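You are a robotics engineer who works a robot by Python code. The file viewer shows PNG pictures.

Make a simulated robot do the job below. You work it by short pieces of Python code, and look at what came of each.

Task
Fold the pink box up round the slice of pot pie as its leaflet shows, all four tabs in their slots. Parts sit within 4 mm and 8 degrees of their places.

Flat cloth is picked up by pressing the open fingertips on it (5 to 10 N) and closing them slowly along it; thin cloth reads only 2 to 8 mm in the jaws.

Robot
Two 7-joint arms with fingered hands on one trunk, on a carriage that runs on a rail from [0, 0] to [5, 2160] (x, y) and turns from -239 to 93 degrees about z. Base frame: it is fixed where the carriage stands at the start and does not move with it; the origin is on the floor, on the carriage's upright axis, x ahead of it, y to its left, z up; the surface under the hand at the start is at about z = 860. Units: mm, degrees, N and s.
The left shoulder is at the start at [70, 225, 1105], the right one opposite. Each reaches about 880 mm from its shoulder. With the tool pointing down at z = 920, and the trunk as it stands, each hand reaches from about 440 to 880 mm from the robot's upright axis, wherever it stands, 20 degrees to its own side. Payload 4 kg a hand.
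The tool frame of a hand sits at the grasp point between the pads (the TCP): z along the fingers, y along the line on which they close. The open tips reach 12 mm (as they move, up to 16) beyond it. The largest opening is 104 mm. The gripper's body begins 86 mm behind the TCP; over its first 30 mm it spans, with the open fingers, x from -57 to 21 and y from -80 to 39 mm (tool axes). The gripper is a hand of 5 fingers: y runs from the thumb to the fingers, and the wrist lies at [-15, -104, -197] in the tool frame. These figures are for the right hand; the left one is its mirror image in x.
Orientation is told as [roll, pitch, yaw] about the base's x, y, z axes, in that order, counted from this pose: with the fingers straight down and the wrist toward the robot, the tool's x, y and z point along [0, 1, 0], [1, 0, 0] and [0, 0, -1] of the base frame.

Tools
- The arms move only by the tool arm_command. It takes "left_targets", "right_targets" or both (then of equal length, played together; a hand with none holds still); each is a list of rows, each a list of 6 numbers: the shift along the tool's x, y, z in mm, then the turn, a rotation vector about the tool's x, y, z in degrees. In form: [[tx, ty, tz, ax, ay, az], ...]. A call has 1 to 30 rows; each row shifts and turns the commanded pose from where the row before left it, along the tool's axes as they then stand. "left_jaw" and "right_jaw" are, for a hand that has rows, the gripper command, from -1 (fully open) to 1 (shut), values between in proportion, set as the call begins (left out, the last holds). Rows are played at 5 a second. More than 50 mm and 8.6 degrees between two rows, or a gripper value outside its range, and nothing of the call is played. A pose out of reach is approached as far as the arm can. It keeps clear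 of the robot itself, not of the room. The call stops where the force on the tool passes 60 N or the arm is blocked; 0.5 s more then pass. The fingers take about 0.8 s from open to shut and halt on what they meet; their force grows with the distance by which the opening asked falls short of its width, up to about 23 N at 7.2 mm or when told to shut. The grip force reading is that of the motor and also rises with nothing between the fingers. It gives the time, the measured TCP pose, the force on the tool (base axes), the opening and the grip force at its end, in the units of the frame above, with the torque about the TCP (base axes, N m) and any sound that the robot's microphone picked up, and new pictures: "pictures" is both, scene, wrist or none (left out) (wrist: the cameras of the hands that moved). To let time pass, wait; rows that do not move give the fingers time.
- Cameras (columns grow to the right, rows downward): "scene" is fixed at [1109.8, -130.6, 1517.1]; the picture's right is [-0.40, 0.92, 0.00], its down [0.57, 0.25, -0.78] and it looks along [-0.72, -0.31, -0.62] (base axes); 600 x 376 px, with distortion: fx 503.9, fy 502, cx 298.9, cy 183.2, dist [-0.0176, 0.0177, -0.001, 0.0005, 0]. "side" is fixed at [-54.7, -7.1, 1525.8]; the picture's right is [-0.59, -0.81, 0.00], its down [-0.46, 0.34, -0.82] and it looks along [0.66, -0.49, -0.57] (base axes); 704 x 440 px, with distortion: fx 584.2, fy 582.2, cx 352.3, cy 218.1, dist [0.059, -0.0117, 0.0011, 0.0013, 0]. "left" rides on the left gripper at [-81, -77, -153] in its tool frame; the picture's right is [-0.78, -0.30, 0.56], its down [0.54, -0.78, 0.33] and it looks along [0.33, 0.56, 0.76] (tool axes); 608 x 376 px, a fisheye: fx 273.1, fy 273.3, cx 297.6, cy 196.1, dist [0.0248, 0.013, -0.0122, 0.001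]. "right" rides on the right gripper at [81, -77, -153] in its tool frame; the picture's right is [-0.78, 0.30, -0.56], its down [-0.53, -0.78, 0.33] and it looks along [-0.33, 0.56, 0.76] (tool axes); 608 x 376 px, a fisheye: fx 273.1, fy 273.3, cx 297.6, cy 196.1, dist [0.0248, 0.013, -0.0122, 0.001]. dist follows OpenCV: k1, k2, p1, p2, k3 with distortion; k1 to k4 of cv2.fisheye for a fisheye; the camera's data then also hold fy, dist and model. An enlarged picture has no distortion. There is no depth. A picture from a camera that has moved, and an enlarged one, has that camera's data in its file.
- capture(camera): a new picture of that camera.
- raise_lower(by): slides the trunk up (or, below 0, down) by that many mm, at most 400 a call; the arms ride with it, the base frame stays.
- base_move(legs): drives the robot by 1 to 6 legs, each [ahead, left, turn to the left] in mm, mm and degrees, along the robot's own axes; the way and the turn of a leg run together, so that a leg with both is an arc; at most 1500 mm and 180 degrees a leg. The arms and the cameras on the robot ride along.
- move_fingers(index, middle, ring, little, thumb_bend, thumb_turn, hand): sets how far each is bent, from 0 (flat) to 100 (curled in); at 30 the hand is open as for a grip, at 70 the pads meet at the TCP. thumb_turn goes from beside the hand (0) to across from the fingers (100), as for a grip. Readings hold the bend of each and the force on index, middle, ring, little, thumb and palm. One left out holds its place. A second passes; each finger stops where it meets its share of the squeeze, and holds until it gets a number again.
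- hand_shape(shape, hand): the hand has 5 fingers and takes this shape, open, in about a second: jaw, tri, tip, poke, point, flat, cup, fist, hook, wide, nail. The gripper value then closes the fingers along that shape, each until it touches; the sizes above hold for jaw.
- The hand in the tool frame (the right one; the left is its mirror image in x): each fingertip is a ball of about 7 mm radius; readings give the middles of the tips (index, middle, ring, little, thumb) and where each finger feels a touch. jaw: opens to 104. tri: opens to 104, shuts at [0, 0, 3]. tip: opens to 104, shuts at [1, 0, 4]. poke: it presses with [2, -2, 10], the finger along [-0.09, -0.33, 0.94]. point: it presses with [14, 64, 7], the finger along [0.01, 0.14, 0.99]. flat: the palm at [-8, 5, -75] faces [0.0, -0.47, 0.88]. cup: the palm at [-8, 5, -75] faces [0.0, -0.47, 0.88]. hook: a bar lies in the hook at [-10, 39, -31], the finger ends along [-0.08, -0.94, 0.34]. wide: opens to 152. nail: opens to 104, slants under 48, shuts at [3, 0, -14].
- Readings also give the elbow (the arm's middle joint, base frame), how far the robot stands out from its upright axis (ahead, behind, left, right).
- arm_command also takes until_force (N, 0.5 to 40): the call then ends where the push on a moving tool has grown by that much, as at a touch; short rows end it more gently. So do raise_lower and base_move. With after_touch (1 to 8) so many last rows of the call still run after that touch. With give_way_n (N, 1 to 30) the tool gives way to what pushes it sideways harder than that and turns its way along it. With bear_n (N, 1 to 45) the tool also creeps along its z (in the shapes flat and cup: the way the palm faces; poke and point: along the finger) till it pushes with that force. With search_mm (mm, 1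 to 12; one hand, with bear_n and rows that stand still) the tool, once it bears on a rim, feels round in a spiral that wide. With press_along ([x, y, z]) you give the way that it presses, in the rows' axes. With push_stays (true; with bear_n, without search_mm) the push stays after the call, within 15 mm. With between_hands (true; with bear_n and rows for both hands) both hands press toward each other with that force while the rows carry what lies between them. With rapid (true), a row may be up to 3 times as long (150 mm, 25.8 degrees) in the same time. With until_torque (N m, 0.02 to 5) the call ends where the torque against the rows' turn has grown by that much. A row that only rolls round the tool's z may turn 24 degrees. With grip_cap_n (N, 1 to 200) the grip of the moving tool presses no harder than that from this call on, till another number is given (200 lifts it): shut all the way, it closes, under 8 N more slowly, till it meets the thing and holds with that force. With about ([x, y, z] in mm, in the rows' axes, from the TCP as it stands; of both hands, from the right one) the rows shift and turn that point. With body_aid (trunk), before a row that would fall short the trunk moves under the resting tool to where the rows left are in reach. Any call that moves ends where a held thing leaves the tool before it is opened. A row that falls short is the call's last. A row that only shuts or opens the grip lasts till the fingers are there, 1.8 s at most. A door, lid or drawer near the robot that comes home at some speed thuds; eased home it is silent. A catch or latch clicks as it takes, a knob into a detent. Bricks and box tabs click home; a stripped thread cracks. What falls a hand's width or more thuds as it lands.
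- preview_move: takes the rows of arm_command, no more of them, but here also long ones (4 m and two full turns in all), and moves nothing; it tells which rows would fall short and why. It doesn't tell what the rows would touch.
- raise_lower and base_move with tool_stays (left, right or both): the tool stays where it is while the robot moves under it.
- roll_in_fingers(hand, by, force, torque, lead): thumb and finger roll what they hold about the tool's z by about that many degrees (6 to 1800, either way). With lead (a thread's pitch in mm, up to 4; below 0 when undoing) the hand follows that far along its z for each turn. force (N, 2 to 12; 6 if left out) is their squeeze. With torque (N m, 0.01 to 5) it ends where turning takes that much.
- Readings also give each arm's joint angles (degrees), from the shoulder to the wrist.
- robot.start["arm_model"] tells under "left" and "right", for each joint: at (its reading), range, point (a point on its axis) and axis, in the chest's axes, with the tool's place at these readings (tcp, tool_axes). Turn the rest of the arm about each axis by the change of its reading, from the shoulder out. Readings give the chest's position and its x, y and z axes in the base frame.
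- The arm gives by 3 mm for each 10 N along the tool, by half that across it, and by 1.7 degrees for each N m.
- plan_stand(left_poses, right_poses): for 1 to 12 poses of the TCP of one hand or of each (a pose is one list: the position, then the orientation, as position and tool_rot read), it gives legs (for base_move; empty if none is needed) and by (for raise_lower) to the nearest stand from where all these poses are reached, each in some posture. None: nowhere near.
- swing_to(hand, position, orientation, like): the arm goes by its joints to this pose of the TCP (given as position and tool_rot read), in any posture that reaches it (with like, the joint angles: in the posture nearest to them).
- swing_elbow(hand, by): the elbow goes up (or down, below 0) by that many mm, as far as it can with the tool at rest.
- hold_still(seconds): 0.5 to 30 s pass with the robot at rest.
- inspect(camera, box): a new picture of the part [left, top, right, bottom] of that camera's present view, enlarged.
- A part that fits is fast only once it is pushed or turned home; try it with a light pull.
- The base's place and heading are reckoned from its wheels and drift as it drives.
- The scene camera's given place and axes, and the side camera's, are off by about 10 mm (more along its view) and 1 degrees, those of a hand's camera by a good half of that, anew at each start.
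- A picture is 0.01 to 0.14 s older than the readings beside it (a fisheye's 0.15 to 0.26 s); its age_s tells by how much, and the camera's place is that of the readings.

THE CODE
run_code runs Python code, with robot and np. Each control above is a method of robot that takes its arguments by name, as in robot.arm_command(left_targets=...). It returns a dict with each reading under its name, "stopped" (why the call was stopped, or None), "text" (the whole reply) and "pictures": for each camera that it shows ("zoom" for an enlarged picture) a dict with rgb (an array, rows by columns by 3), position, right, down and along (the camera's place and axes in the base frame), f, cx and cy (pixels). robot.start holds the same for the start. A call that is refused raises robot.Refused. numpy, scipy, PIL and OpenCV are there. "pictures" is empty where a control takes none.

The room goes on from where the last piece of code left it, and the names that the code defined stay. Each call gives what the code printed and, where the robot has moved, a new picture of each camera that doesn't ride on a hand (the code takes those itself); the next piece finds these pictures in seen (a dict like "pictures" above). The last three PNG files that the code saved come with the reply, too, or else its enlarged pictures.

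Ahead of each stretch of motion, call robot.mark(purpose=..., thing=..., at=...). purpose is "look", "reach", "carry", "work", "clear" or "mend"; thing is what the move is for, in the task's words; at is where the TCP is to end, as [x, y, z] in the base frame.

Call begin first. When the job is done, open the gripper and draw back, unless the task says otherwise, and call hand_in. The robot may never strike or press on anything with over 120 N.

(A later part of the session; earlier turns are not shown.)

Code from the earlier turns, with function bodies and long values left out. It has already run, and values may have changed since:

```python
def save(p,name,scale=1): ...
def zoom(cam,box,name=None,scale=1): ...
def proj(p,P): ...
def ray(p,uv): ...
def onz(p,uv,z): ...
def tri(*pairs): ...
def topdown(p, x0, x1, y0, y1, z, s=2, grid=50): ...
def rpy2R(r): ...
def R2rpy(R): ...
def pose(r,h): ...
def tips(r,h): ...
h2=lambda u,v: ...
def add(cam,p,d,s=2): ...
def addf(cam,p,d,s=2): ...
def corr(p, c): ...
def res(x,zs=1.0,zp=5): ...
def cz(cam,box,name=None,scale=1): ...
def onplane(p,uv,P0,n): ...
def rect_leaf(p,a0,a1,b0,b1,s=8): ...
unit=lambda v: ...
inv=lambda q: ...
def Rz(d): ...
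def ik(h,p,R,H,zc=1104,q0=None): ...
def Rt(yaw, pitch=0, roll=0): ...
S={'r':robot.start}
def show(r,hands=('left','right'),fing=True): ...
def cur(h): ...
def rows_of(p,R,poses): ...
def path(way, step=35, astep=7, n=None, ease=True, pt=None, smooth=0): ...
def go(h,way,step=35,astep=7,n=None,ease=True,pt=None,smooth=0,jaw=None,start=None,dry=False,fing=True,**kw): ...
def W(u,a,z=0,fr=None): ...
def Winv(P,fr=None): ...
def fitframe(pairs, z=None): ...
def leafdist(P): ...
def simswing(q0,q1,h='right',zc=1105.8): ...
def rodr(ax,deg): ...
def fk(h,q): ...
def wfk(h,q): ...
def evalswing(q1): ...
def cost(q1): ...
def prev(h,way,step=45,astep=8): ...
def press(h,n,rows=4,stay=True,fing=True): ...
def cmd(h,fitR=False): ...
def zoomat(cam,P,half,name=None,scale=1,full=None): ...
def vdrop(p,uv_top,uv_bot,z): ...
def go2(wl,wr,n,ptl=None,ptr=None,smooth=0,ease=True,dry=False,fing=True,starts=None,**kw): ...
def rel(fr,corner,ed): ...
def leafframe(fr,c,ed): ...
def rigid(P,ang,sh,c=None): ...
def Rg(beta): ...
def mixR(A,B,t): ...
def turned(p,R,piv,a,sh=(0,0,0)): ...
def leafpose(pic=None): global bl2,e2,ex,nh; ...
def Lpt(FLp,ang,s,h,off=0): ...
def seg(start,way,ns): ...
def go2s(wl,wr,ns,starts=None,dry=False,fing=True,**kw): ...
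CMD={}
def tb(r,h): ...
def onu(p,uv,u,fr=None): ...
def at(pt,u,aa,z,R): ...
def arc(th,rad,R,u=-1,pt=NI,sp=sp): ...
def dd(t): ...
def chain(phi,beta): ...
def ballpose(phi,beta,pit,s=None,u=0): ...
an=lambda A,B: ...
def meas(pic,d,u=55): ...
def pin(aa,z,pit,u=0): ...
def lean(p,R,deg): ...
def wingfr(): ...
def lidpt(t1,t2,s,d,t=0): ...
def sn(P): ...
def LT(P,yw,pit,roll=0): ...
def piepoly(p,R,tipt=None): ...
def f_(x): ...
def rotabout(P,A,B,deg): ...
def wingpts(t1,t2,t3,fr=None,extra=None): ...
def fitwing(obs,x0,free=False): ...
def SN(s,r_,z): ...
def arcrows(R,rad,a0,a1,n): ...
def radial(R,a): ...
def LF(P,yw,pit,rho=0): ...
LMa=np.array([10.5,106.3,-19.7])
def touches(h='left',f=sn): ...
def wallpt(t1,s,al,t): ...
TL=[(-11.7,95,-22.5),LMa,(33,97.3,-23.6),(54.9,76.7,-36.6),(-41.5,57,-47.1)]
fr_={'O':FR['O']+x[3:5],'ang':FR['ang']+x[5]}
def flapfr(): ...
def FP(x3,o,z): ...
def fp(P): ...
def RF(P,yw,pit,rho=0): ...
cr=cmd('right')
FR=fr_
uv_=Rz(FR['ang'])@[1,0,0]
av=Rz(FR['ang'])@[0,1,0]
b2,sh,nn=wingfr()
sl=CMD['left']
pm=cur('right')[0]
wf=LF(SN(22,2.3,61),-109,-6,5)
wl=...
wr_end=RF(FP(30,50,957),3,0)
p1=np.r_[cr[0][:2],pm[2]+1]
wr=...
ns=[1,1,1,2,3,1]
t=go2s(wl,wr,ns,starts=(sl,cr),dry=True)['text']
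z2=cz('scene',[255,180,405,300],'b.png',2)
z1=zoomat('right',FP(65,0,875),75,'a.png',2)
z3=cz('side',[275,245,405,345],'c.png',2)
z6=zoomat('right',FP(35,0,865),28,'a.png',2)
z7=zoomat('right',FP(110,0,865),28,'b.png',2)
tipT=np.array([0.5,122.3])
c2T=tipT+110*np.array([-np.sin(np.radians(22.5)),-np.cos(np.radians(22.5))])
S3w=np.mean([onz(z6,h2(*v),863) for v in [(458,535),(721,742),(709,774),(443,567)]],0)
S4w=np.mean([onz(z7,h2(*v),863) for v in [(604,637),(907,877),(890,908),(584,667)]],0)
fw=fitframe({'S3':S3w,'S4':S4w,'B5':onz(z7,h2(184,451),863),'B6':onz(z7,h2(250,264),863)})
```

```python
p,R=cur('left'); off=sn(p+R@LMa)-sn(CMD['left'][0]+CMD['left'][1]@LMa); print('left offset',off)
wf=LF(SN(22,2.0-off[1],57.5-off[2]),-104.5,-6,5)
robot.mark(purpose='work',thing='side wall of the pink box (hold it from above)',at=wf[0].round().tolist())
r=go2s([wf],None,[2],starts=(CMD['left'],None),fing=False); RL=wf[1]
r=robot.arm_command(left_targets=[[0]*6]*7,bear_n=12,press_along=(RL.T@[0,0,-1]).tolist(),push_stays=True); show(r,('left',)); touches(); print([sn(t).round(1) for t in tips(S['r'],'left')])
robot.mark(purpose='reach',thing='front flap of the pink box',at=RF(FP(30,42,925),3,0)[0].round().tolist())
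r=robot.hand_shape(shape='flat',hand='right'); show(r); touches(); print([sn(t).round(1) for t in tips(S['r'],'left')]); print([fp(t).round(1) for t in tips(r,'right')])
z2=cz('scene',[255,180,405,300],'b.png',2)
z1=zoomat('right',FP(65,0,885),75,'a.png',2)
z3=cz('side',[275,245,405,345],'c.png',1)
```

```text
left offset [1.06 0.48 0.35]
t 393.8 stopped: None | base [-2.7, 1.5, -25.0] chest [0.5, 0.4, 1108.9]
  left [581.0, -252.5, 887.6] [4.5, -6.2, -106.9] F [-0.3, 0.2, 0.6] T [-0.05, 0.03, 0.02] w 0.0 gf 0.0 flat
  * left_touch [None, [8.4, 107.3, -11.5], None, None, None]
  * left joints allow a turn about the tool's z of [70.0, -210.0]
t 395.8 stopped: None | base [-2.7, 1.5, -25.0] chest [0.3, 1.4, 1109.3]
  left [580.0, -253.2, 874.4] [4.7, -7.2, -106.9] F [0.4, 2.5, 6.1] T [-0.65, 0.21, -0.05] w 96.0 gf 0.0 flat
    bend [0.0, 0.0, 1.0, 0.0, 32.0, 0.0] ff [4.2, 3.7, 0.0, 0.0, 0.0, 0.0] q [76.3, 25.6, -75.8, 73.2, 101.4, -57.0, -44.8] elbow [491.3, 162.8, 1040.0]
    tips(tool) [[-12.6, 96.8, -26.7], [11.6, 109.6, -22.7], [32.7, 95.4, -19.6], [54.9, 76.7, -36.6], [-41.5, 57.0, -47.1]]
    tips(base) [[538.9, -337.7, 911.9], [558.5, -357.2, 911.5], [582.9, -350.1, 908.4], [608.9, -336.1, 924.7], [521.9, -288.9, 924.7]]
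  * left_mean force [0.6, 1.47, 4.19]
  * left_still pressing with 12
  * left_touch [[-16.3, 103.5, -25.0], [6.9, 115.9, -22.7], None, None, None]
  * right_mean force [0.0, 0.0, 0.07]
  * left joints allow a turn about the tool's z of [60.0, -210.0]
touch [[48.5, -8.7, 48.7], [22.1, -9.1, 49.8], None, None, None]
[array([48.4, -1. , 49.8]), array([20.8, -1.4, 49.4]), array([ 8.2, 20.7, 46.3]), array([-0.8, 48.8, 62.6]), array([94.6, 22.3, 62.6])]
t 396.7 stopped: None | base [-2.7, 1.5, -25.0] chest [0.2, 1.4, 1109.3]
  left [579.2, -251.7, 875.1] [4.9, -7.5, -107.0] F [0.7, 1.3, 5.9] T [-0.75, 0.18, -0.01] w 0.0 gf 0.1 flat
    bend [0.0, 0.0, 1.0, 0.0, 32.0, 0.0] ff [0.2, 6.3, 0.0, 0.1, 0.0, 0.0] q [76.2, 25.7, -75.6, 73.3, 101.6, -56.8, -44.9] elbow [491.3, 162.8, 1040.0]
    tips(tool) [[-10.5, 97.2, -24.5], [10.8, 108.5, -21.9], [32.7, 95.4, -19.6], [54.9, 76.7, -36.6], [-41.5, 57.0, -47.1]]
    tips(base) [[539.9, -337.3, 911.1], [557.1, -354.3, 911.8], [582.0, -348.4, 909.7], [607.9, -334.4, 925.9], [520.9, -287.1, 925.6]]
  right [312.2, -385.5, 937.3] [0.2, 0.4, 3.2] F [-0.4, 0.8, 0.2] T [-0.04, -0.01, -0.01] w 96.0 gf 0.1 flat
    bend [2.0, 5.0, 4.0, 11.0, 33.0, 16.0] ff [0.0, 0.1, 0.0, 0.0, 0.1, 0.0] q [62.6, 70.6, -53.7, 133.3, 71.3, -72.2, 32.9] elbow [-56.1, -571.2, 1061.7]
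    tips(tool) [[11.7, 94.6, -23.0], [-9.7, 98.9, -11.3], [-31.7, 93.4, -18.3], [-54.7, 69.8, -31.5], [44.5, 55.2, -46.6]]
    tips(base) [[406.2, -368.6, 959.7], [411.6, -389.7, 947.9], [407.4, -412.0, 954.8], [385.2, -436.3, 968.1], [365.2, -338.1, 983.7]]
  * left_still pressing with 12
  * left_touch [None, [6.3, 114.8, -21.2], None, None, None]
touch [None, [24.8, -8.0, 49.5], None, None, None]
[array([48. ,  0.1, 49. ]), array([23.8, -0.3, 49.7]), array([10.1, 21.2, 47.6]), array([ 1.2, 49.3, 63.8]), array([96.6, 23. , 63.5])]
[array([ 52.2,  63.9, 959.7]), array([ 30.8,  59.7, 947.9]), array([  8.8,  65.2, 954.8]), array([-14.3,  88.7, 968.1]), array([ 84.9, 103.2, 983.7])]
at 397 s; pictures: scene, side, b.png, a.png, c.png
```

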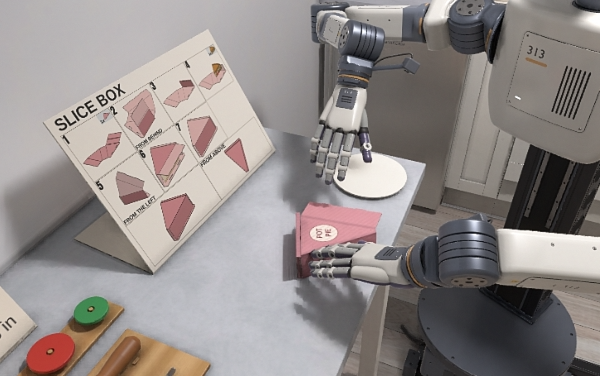

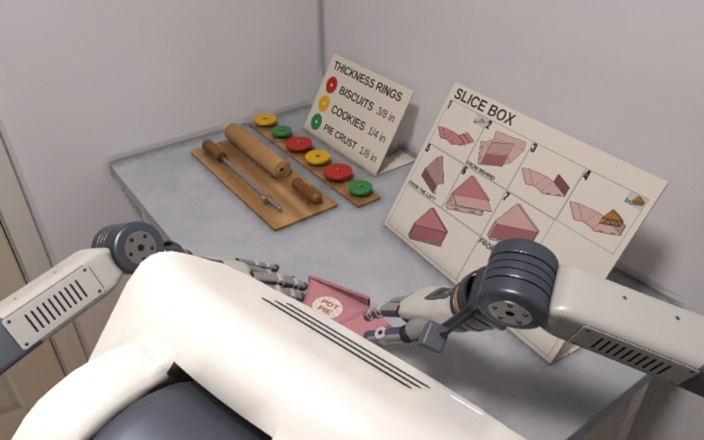

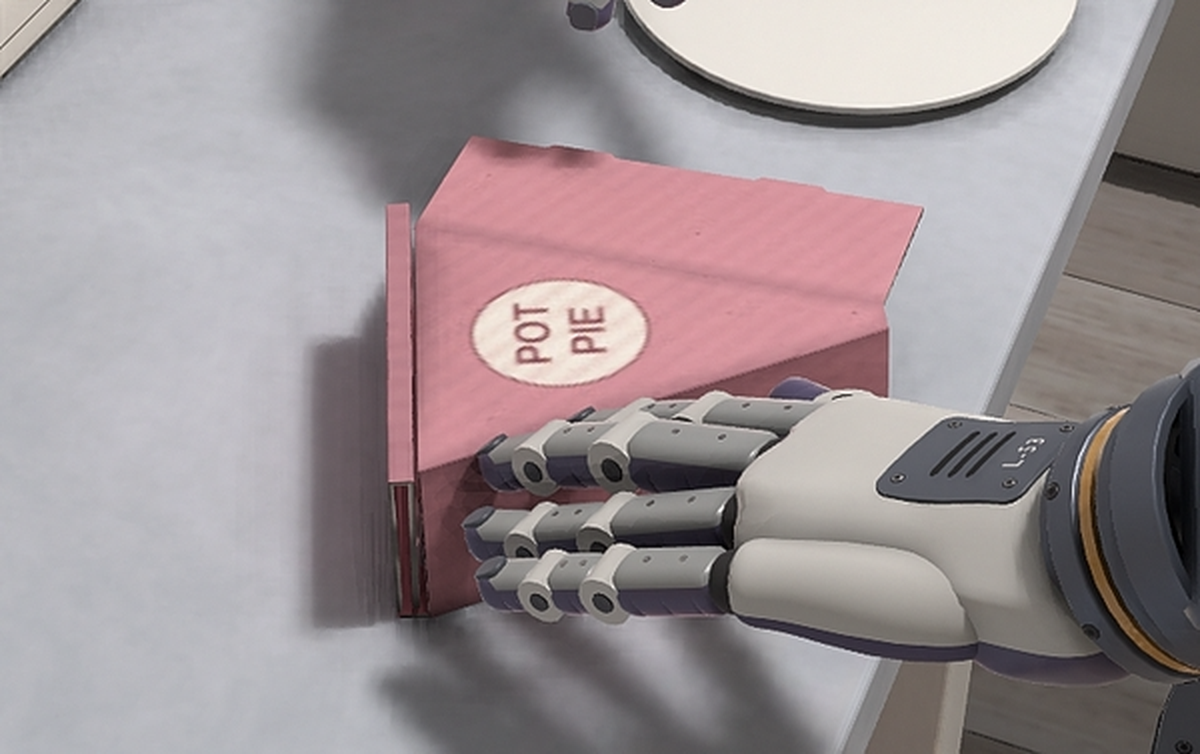

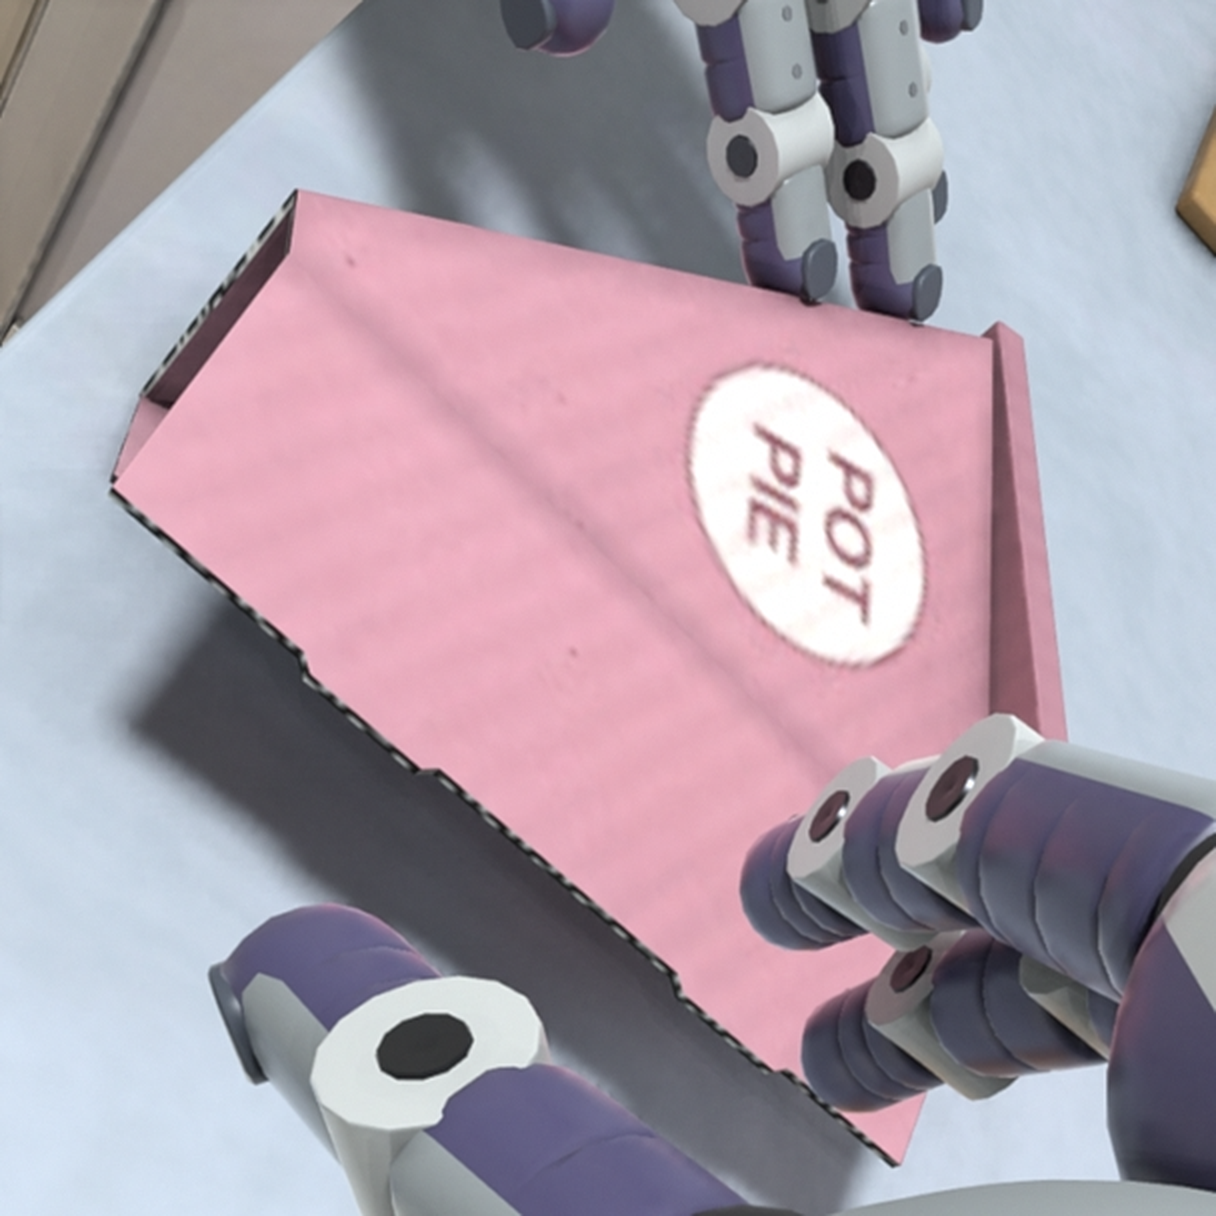

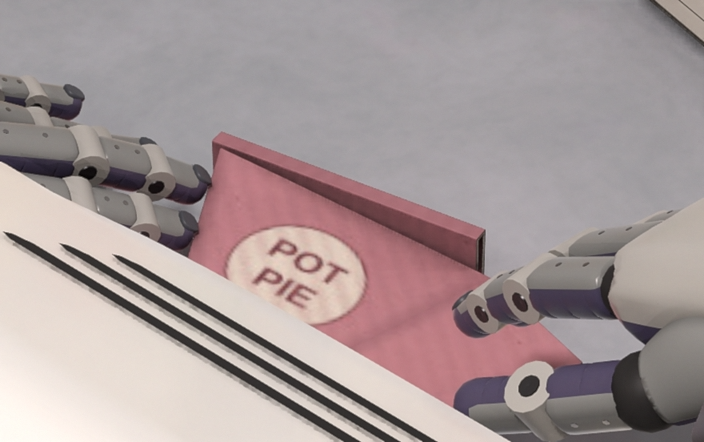

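```python
x=fitwing([(z2,2,{'W1':(419,470),'F1':(472,137),'L1':(418,221),'F2':(923,208),'L2':(885,302),'W2':(888,327),'B1':(401,617)})],[98,90,0],free=True)
c=cmd('left')
d_=50*np.sin(np.radians(x[0]-90.5))+1.0; print('drag',d_)
robot.mark(purpose='mend',thing='side wall of the pink box (back to upright)',at=(cur('left')[0]+d_*nn).round().tolist())
r=go2s([(c[0]+d_*nn+[0,0,-0.5],c[1])]*2,None,[4,2],starts=(c,None)); touches(); print([sn(t).round(1) for t in tips(S['r'],'left')])
z2=cz('scene',[255,180,405,300],'b.png',2)
z1=zoomat('right',SN(30,0,50),30,'a.png',1)
```

```text
angles [98.9 87.9  1.  -0.7  0.1 -0. ] res [0.4 0.6 0.9 0.4 0.7 0.4 0.4]
  cmd left [ 580.9 -251.9  869.8] [   4.7   -5.9 -106.9] fit [   4.2   -6.2 -107. ] minus measured [ 1.7 -0.2 -5.3]
drag 8.307097766921029
t 398.4 stopped: None | base [-2.7, 1.5, -25.0] chest [0.1, 1.1, 1109.3]
  left [584.5, -248.2, 876.5] [4.9, -7.6, -106.9] F [0.9, -0.9, 8.1] T [-0.8, 0.24, 0.08] w 0.0 gf 0.0 flat
    bend [0.0, 0.0, 1.0, 0.0, 32.0, 0.0] ff [1.0, 7.3, 0.0, 0.1, 0.1, 0.0] q [75.9, 26.3, -75.1, 73.0, 102.1, -57.2, -46.0] elbow [493.9, 169.6, 1038.8]
    tips(tool) [[-12.0, 95.8, -24.2], [11.2, 106.2, -21.1], [32.0, 94.0, -20.2], [54.9, 76.7, -36.6], [-41.5, 57.0, -47.1]]
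    tips(base) [[544.4, -332.1, 912.1], [563.7, -348.9, 912.3], [587.1, -343.2, 911.6], [613.3, -330.7, 927.4], [526.3, -283.6, 927.0]]
  * left_mean force [0.12, -1.39, 7.61]
  * left_touch [[-16.4, 104.4, -23.2], [6.3, 115.0, -19.2], None, None, None]
  * right_mean force [0.06, 0.01, -0.09]
  * left joints allow a turn about the tool's z of [60.0, -210.0]
touch [[48.3, -2.8, 49.7], [23.0, -2.0, 49.1], None, None, None]
[array([48.4,  6.9, 50. ]), array([22.9,  8.2, 50.2]), array([ 9.9, 28.6, 49.5]), array([-0.2, 55.7, 65.3]), array([95.1, 29.2, 64.9])]
at 398 s; pictures: scene, side, b.png, a.png
```

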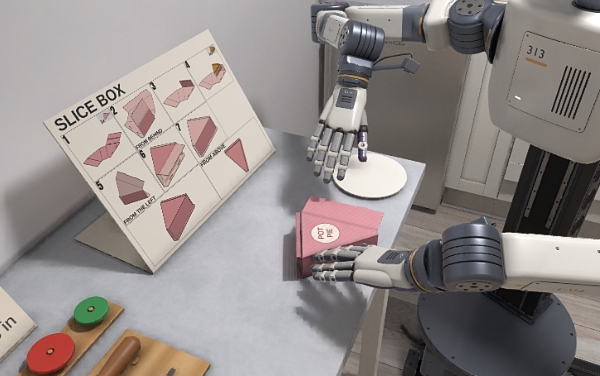

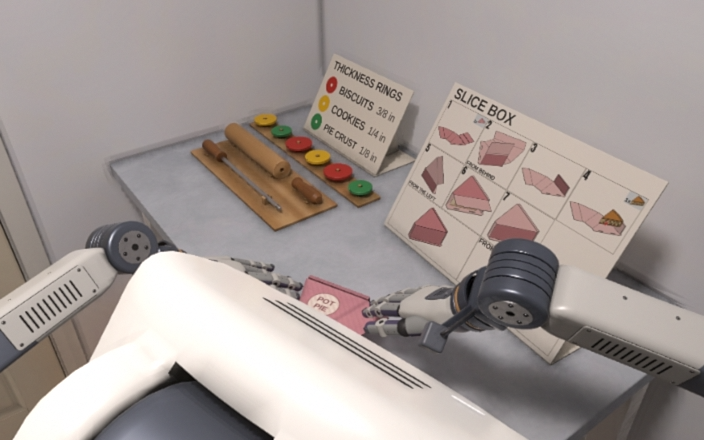

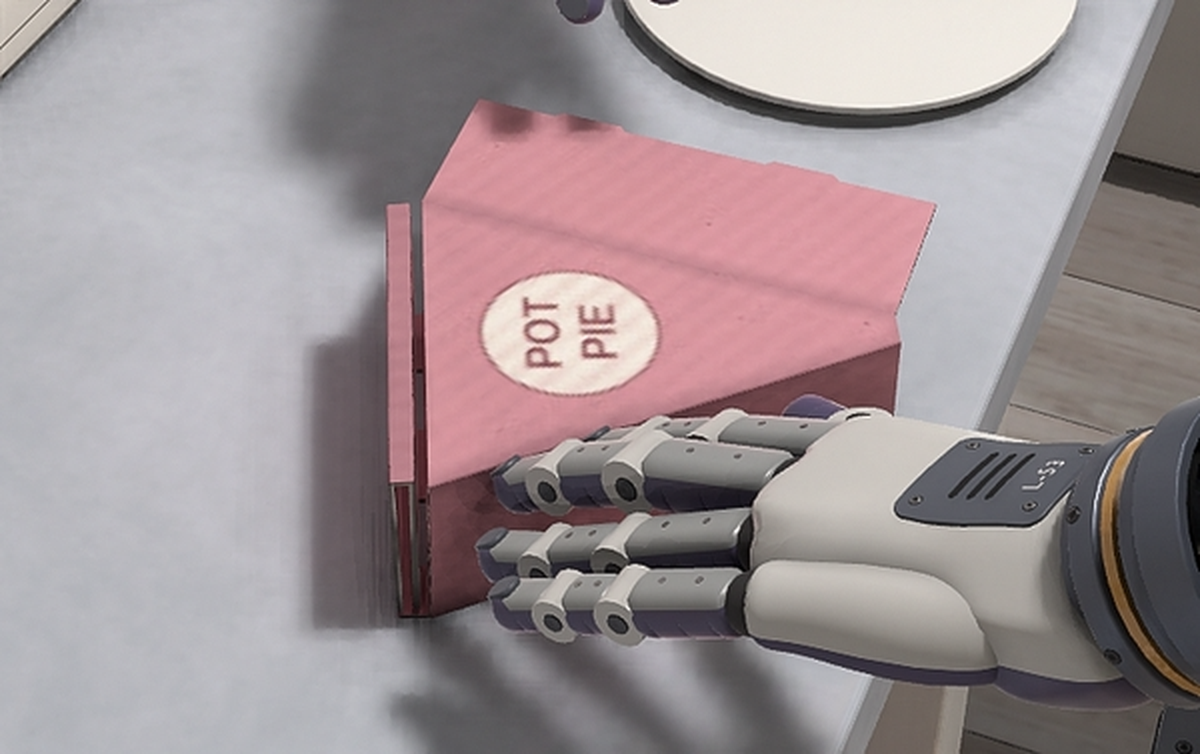

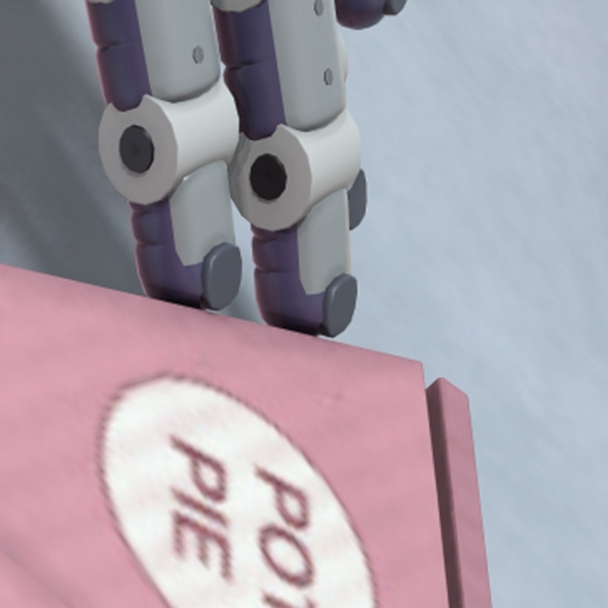

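```python
x=fitwing([(z2,2,{'W1':(429,487),'F1':(479,98),'L1':(423,199),'F2':(936,204),'L2':(895,315),'W2':(899,343),'B1':(401,617)})],[91,90,0],free=True)
def flapball(t1,t2,t3,x3,e,t=7.85): return wingpts(t1,t2,t3,extra={'c':(x3,e,t)})['c']
# lowest lid that the pie and the table allow for each flap angle
def lidlimit(t1,t3):
    for t2 in np.arange(99.5,70,-0.25):
        P=wingpts(t1,t2,t3)
        if min(P[k][2] for k in ('F1','F2','T3','T4'))>860.7: return t2
for t3 in (0,10,20,30,35,40,50,60,70,75,80,85,90):
    t2=lidlimit(91,t3); P=wingpts(91,t2,t3); print(t3,t2,'ball',fp(flapball(91,t2,t3,35,40)).round(1),'F1',fp(P['F1']).round(1),'T3',fp(P['T3']).round(1),'T4',fp(P['T4']).round(1))
r=S['r']; print(r['right_fingertips'],r['right_bend'])
```

```text
angles [90.8 88.5 -0.2 -0.2 -0.1 -0. ] res [0.1 0.4 0.5 0.3 0.4 0.5 0.1]
0 99.5 ball [ 34.7  40.4 899.7] F1 [  1.7  47.5 886.6] T3 [ 35.5  50.2 890.5] T4 [ 99.9  50.7 898.5]
10 99.5 ball [ 35.6  40.2 892.7] F1 [  2.7  45.6 878.4] T3 [ 36.6  48.2 881.9] T4 [101.   48.8 889.9]
20 99.5 ball [ 36.5  38.7 885.8] F1 [  3.7  42.4 870.7] T3 [ 37.6  44.8 873.8] T4 [102.   45.3 881.7]
30 99.5 ball [ 37.3  36.1 879.2] F1 [  4.6  37.8 863.6] T3 [ 38.6  40.  866.3] T4 [103.   40.5 874.3]
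35 99.25 ball [ 37.6  34.5 876.6] F1 [  4.9  35.2 861. ] T3 [ 38.9  37.3 863.4] T4 [103.3  37.8 871.2]
40 98.0 ball [ 37.4  33.1 875.9] F1 [  4.5  33.1 860.7] T3 [ 38.5  35.  862.5] T4 [103.1  35.3 869.4]
50 95.5 ball [ 36.9  29.8 874.8] F1 [  3.5  28.2 860.8] T3 [ 37.6  29.7 861.3] T4 [102.3  29.9 866.3]
60 93.0 ball [ 36.1  25.7 874.4] F1 [  2.3  22.5 861.6] T3 [ 36.4  23.7 861. ] T4 [101.2  23.7 864. ]
70 91.0 ball [ 35.3  20.8 873.8] F1 [  1.2  16.  862.4] T3 [ 35.3  16.8 860.8] T4 [100.2  16.8 862.3]
75 90.25 ball [ 35.   18.  873.3] F1 [  0.8  12.4 862.7] T3 [ 34.9  13.  860.8] T4 [ 99.8  13.  861.7]
80 89.5 ball [ 34.7  15.1 873.2] F1 [  0.4   8.8 863.3] T3 [ 34.4   9.2 861. ] T4 [ 99.3   9.1 861.3]
85 89.25 ball [ 34.5  11.8 872.4] F1 [  0.2   4.7 863.2] T3 [ 34.3   4.9 860.8] T4 [ 99.2   4.9 861. ]
90 89.0 ball [ 34.4   8.5 872. ] F1 [  0.1   0.6 863.5] T3 [ 34.1   0.6 861. ] T4 [ 99.    0.6 860.9]
[[12.3, 97.3, -24.1], [-10.1, 105.8, -20.4], [-31.2, 96.8, -23.8], [-55.4, 75.1, -35.8], [40.6, 56.6, -46.6]] [0.0, 0.0, 1.0, 1.0, 70.0, 0.0]
at 398 s; pictures: none, as the robot has not moved
```

```python
RMa=np.array([-10.3,106.0,-20.2])
wr=[RF(FP(32,46,938),3.3,0),RF(FP(33,43,922),3.3,0),RF(FP(33,42,910),3.3,0)]
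for t3,e in [(0,41),(8,40.5),(16,39.5),(24,38.5),(32,37.5),(36,37)]:
    wr.append(RF(flapball(91,min(99.5,lidlimit(91,t3)+0.5),t3,33,e),3.3,0))
print([fp(w[0]+w[1]@RMa).round(1).tolist() for w in wr])
robot.mark(purpose='work',thing='front wall of the pink box (fold it down)',at=wr[-1][0].round().tolist())
assert go2s(None,wr,[1]*len(wr),starts=(None,CMD['right']),dry=True)['text'].startswith('every')
r=go2s(None,wr+[wr[-1]],[1]*len(wr)+[3],starts=(None,CMD['right'])); touches('right',fp); touches(); print([fp(t).round(1) for t in tips(r,'right')])
z2=cz('scene',[255,180,405,300],'b.png',2)
z1=zoomat('right',FP(65,10,885),85,'a.png',2)
```

```text
[[32.0, 46.0, 938.0], [33.0, 43.0, 922.0], [33.0, 42.0, 910.0], [32.8, 41.3, 899.3], [33.5, 40.8, 893.7], [34.1, 39.0, 888.5], [34.7, 36.5, 883.6], [35.3, 33.5, 879.3], [35.6, 31.8, 877.4]]
every row is in reach
right fingertips at the last pose, as now bent (base frame): [[429.0, -362.0, 883.0], [439.0, -383.0, 878.0], [431.0, -405.0, 882.0], [411.0, -430.0, 894.0], [387.0, -336.0, 905.0]]
t 401.0 stopped: None | base [-2.7, 1.5, -25.0] chest [-0.2, 0.4, 1114.3]
  right [330.9, -379.9, 861.4] [0.1, -0.3, 3.1] F [-1.2, -0.9, 3.0] T [0.04, -0.31, -0.02] w 0.0 gf 0.1 flat
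    bend [0.0, 0.0, 1.0, 1.0, 70.0, 0.0] ff [0.1, 2.8, 0.1, 0.0, 0.0, 0.1] q [53.2, 67.1, -60.3, 130.3, 56.3, -63.6, 35.1] elbow [-43.8, -564.5, 1030.5]
    tips(tool) [[12.3, 97.3, -24.1], [-10.9, 105.9, -20.9], [-31.2, 96.8, -23.8], [-55.4, 75.1, -35.8], [40.6, 56.6, -46.6]]
    tips(base) [[427.3, -362.4, 886.0], [437.1, -385.1, 882.8], [429.1, -405.9, 885.7], [408.7, -431.2, 897.5], [385.0, -336.4, 908.4]]
  * left_mean force [0.46, -1.24, 8.0]
  * left_touch [None, [7.1, 113.8, -19.0], None, None, None]
  * right_mean force [-1.16, -0.15, 2.67]
  * right_touch [None, [-6.7, 113.8, -18.2], None, None, None]
  * right joints allow a turn about the tool's z of [120.0, -210.0]
touch [None, [38.2, 26.0, 880.2], None, None, None]
touch [None, [22.8, -0.5, 49.7], None, None, None]
[array([ 57.2,  42.5, 886. ]), array([ 34. ,  33.9, 882.8]), array([ 13.7,  43.1, 885.7]), array([-10.5,  64.9, 897.5]), array([ 85.5,  83.3, 908.4])]
at 401 s; pictures: scene, side, b.png, a.png
```

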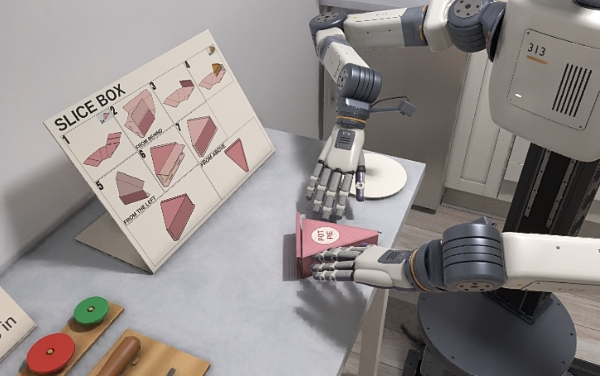

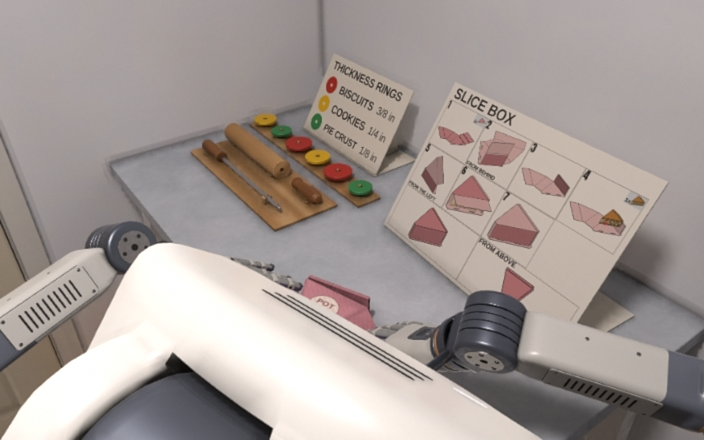

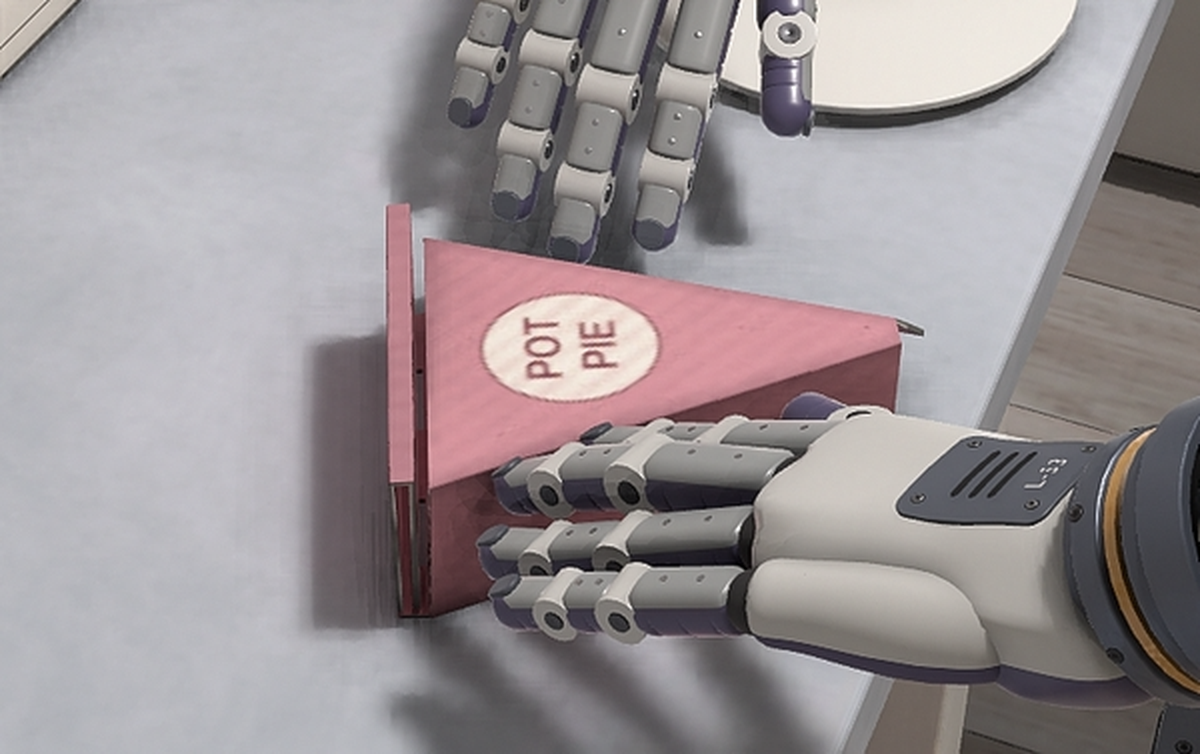

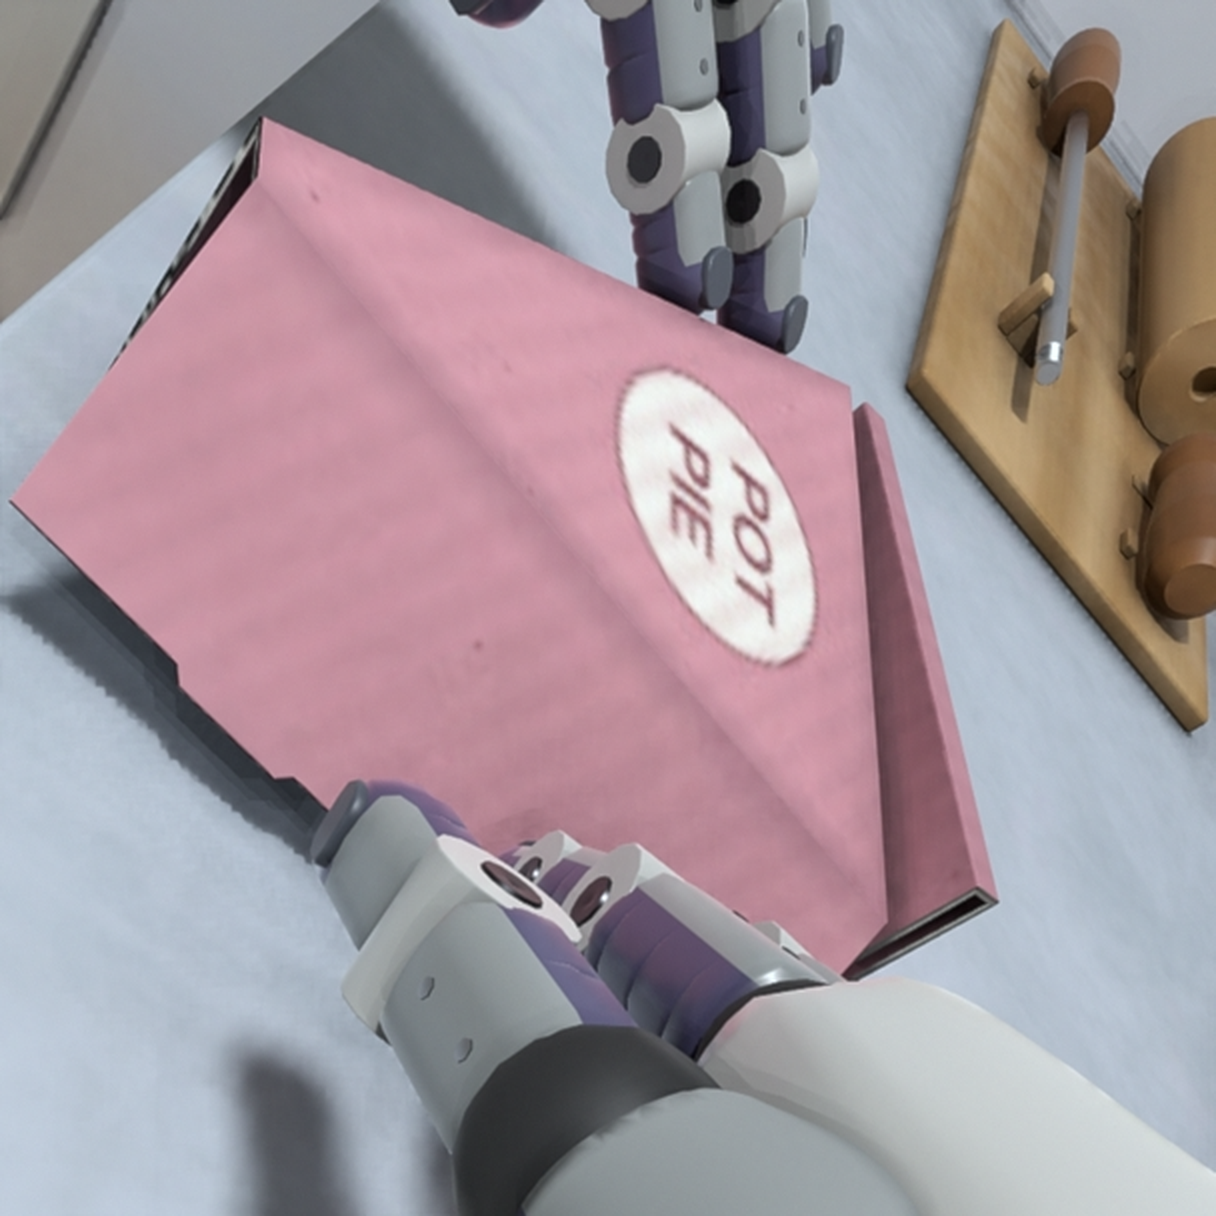

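```python
x=fitwing([(z2,2,{'W1':(429,487),'L1':(424,239),'F2':(924,332),'L2':(896,319),'W2':(900,343),'B1':(401,617)})],[91,99,30],free=True)
def nailpath(t2,t3,e,lag_o,lag_z,x3=36):
    c_=fp(flapball(91,t2,t3,x3,e,0.85)); k=np.clip((t3-55)/25,0,1)
    return FP(c_[0]-4,c_[1]+8+1.5*k-lag_o,c_[2]+2.6-3.6*k-lag_z)
pts_=[nailpath(99.5,29,37,1.5,4.5),nailpath(99.5,30,43,1.5,4.5),nailpath(99.3,35,44,2,4.5),nailpath(98,40,43,2.5,4),nailpath(96.7,45,42,3,3.5),nailpath(95.5,50,41,3,3),nailpath(94.2,55,40,3,2.5),nailpath(93,60,39,2.5,2)]
print([fp(p_).round(1).tolist() for p_ in pts_])
wr=[RF(p_,3.3,0) for p_ in pts_]
r=go2s(None,wr+[wr[-1]],[1]*len(wr)+[3],starts=(None,CMD['right'])); touches('right',fp); touches(); print([fp(t).round(1) for t in tips(r,'right')])
z2=cz('scene',[255,180,405,300],'b.png',2)
z1=zoomat('right',FP(65,10,885),85,'a.png',2)
```

```text
angles [90.9 96.6 39.6 -0.3  0.1 -0.2] res [0.2 0.  0.3 0.4 0.3 0. ]
[[34.7, 36.3, 874.3], [35.2, 40.7, 870.1], [35.6, 38.7, 866.9], [35.2, 35.6, 867.6], [34.7, 32.4, 868.6], [34.2, 29.6, 869.7], [33.7, 26.8, 871.1], [33.2, 24.8, 872.0]]
t 403.6 stopped: None | base [-2.7, 1.5, -25.0] chest [-0.2, 0.7, 1114.3]
  right [337.4, -380.3, 852.8] [0.2, 0.2, 3.1] F [-3.9, -0.2, -0.4] T [0.0, -0.12, 0.06] w 0.0 gf 0.1 flat
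    bend [0.0, 0.0, 1.0, 1.0, 70.0, 0.0] ff [0.0, 3.1, 0.0, 0.0, 0.1, 0.0] q [52.8, 66.0, -60.6, 128.7, 55.9, -63.4, 34.3] elbow [-39.6, -561.5, 1029.2]
    tips(tool) [[12.3, 97.3, -24.1], [-10.5, 106.2, -17.8], [-31.2, 96.8, -23.8], [-55.4, 75.1, -35.8], [40.6, 56.6, -46.6]]
    tips(base) [[434.0, -362.8, 876.6], [444.1, -385.1, 870.2], [435.8, -406.3, 876.2], [415.5, -431.7, 888.1], [391.9, -336.9, 899.3]]
  * left_mean force [1.18, 1.12, 9.0]
  * left_touch [None, [7.2, 113.3, -17.8], None, None, None]
  * right_mean force [-3.45, 0.32, 0.31]
  * right_touch [None, [-7.3, 114.7, -18.5], None, None, None]
  * right joints allow a turn about the tool's z of [120.0, -210.0]
touch [None, [36.8, 18.5, 870.9], None, None, None]
touch [None, [21.8, 0.5, 48.4], None, None, None]
[array([ 56.4,  35.8, 876.6]), array([ 33.6,  27. , 870.2]), array([ 12.9,  36.4, 876.2]), array([-11.3,  58.1, 888.1]), array([ 84.7,  76.4, 899.3])]
at 404 s; pictures: scene, side, b.png, a.png
```

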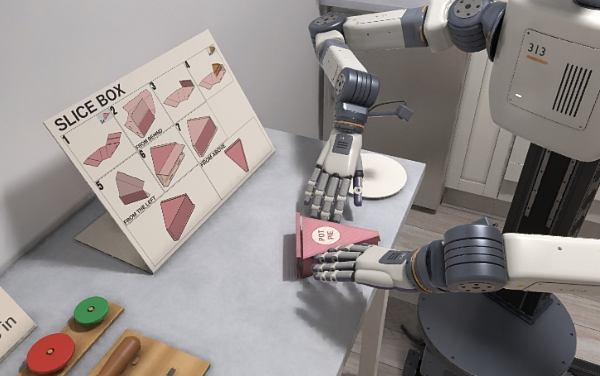

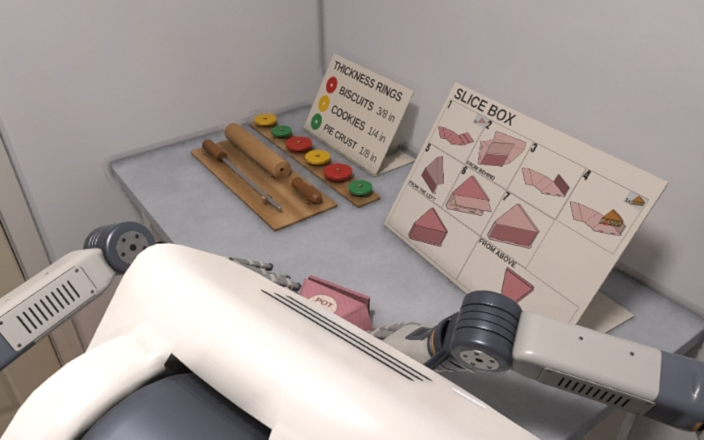

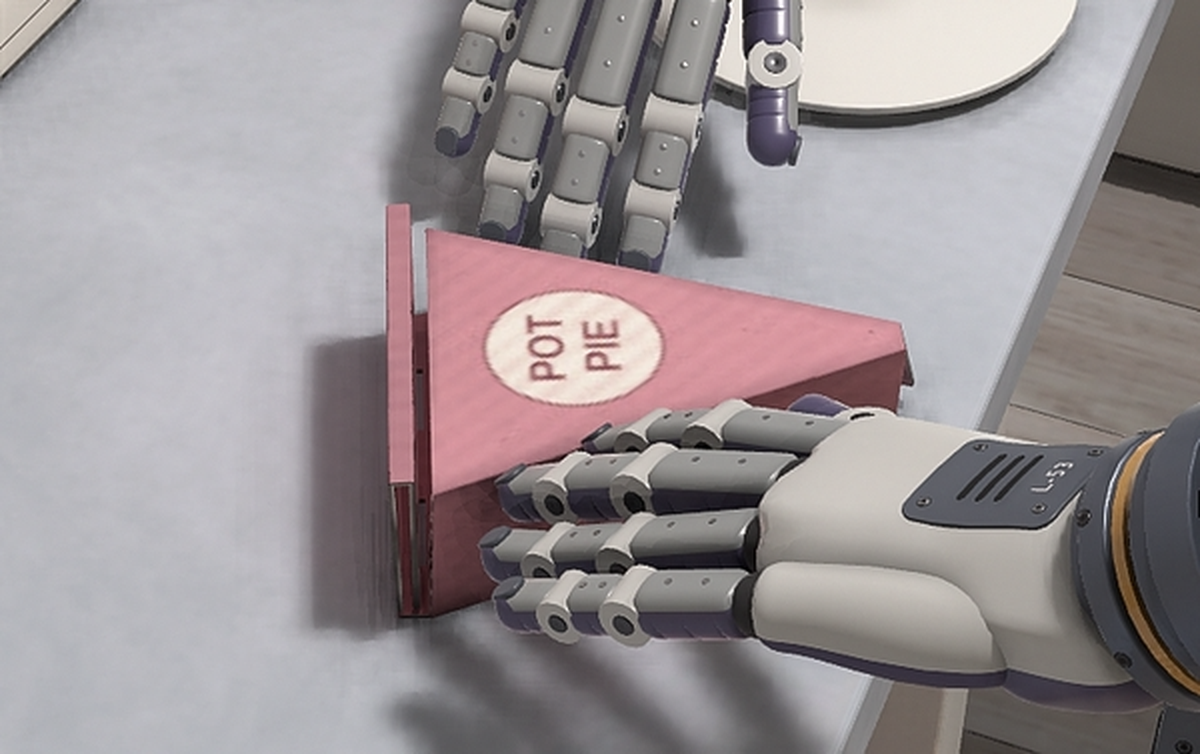

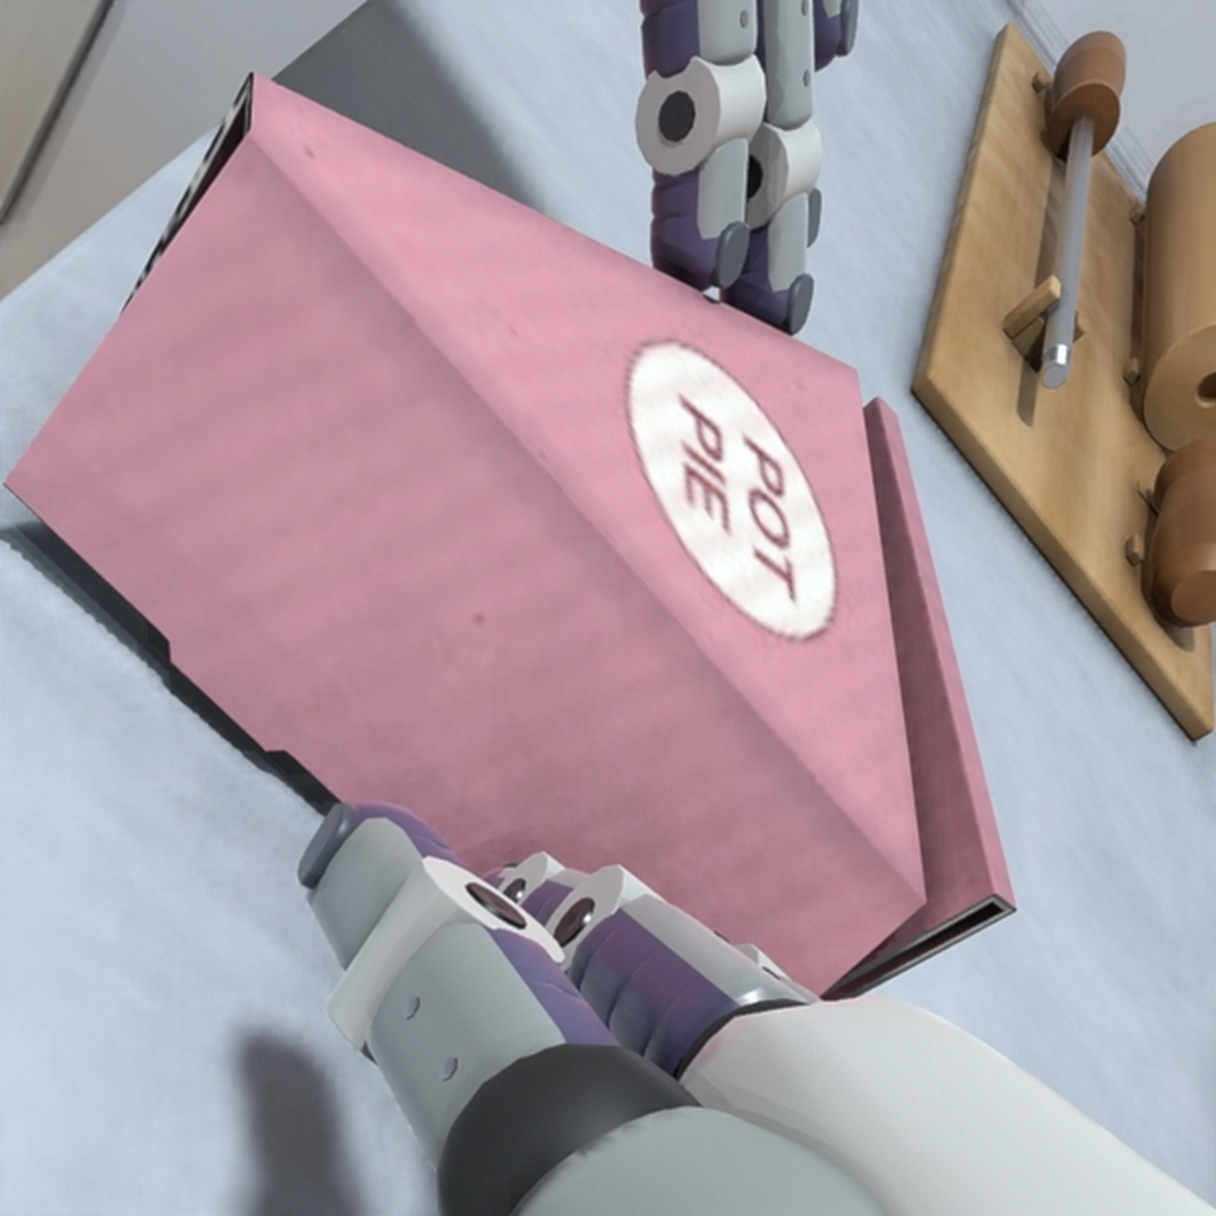

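```python
x=fitwing([(z2,2,{'W1':(433,495),'L1':(426,229),'F2':(914,385),'L2':(901,324),'W2':(905,347),'B1':(401,617)})],[88,96,58],free=True)
print({k:fp(v).round(1).tolist() for k,v in wingpts(*x[:3]).items() if k in('L1','L2','F1','F2','T3','T4')})
pts_=[FP(31,22.5,875),FP(30,20,878.5),FP(29,17.5,882),FP(28,15,885)]
wr=[RF(p_,3.3,0) for p_ in pts_]
r=go2s(None,wr+[wr[-1]],[1]*len(wr)+[3],starts=(None,CMD['right'])); touches('right',fp); touches(); print([fp(t).round(1) for t in tips(r,'right')])
z2=cz('scene',[255,180,405,300],'b.png',2)
z1=zoomat('right',FP(65,10,885),85,'a.png',2)
z5=zoomat('left',FP(135,5,885),40,'c.png',2)
```

```text
angles [87.6 96.7 59.5 -0.3 -0.  -0. ] res [0.4 0.1 0.4 0.2 0.3 0.1]
{'L1': [1.6, -1.7, 904.1], 'L2': [141.0, -1.6, 911.2], 'F1': [4.5, 20.5, 861.1], 'F2': [142.8, 20.7, 868.0], 'T3': [38.6, 21.7, 860.6], 'T4': [103.4, 21.8, 863.9]}
t 405.5 stopped: None | base [-2.7, 1.5, -25.0] chest [-0.2, 0.7, 1114.3]
  right [347.2, -384.8, 867.1] [0.2, 0.2, 3.1] F [-3.7, -0.2, 0.8] T [0.02, -0.15, -0.03] w 0.0 gf 0.0 flat
    bend [0.0, 0.0, 1.0, 1.0, 70.0, 0.0] ff [0.1, 4.4, 0.0, 0.1, 0.0, 0.1] q [54.9, 64.7, -59.7, 127.0, 58.5, -65.3, 33.0] elbow [-31.9, -561.9, 1028.0]
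    tips(tool) [[12.3, 97.3, -24.1], [-11.0, 105.9, -22.0], [-31.2, 96.8, -23.8], [-55.4, 75.1, -35.8], [40.6, 56.6, -46.6]]
    tips(base) [[443.8, -367.3, 890.9], [453.6, -390.1, 888.7], [445.6, -410.8, 890.5], [425.3, -436.2, 902.4], [401.7, -341.4, 913.6]]
  * left_mean force [1.75, 1.63, 8.52]
  * left_touch [None, [7.5, 113.0, -17.5], None, None, None]
  * right_mean force [-4.8, -0.03, 0.31]
  * right_touch [None, [-7.4, 113.9, -19.9], None, None, None]
  * right joints allow a turn about the tool's z of [130.0, -210.0]
touch [None, [31.6, 9.8, 886.6], None, None, None]
touch [None, [22.6, 2.8, 47.6], None, None, None]
[array([ 51.3,  26.3, 890.9]), array([ 28. ,  17.7, 888.7]), array([  7.8,  26.9, 890.5]), array([-16.4,  48.6, 902.4]), array([ 79.6,  66.9, 913.6])]
at 406 s; pictures: scene, side, b.png, a.png, c.png
```

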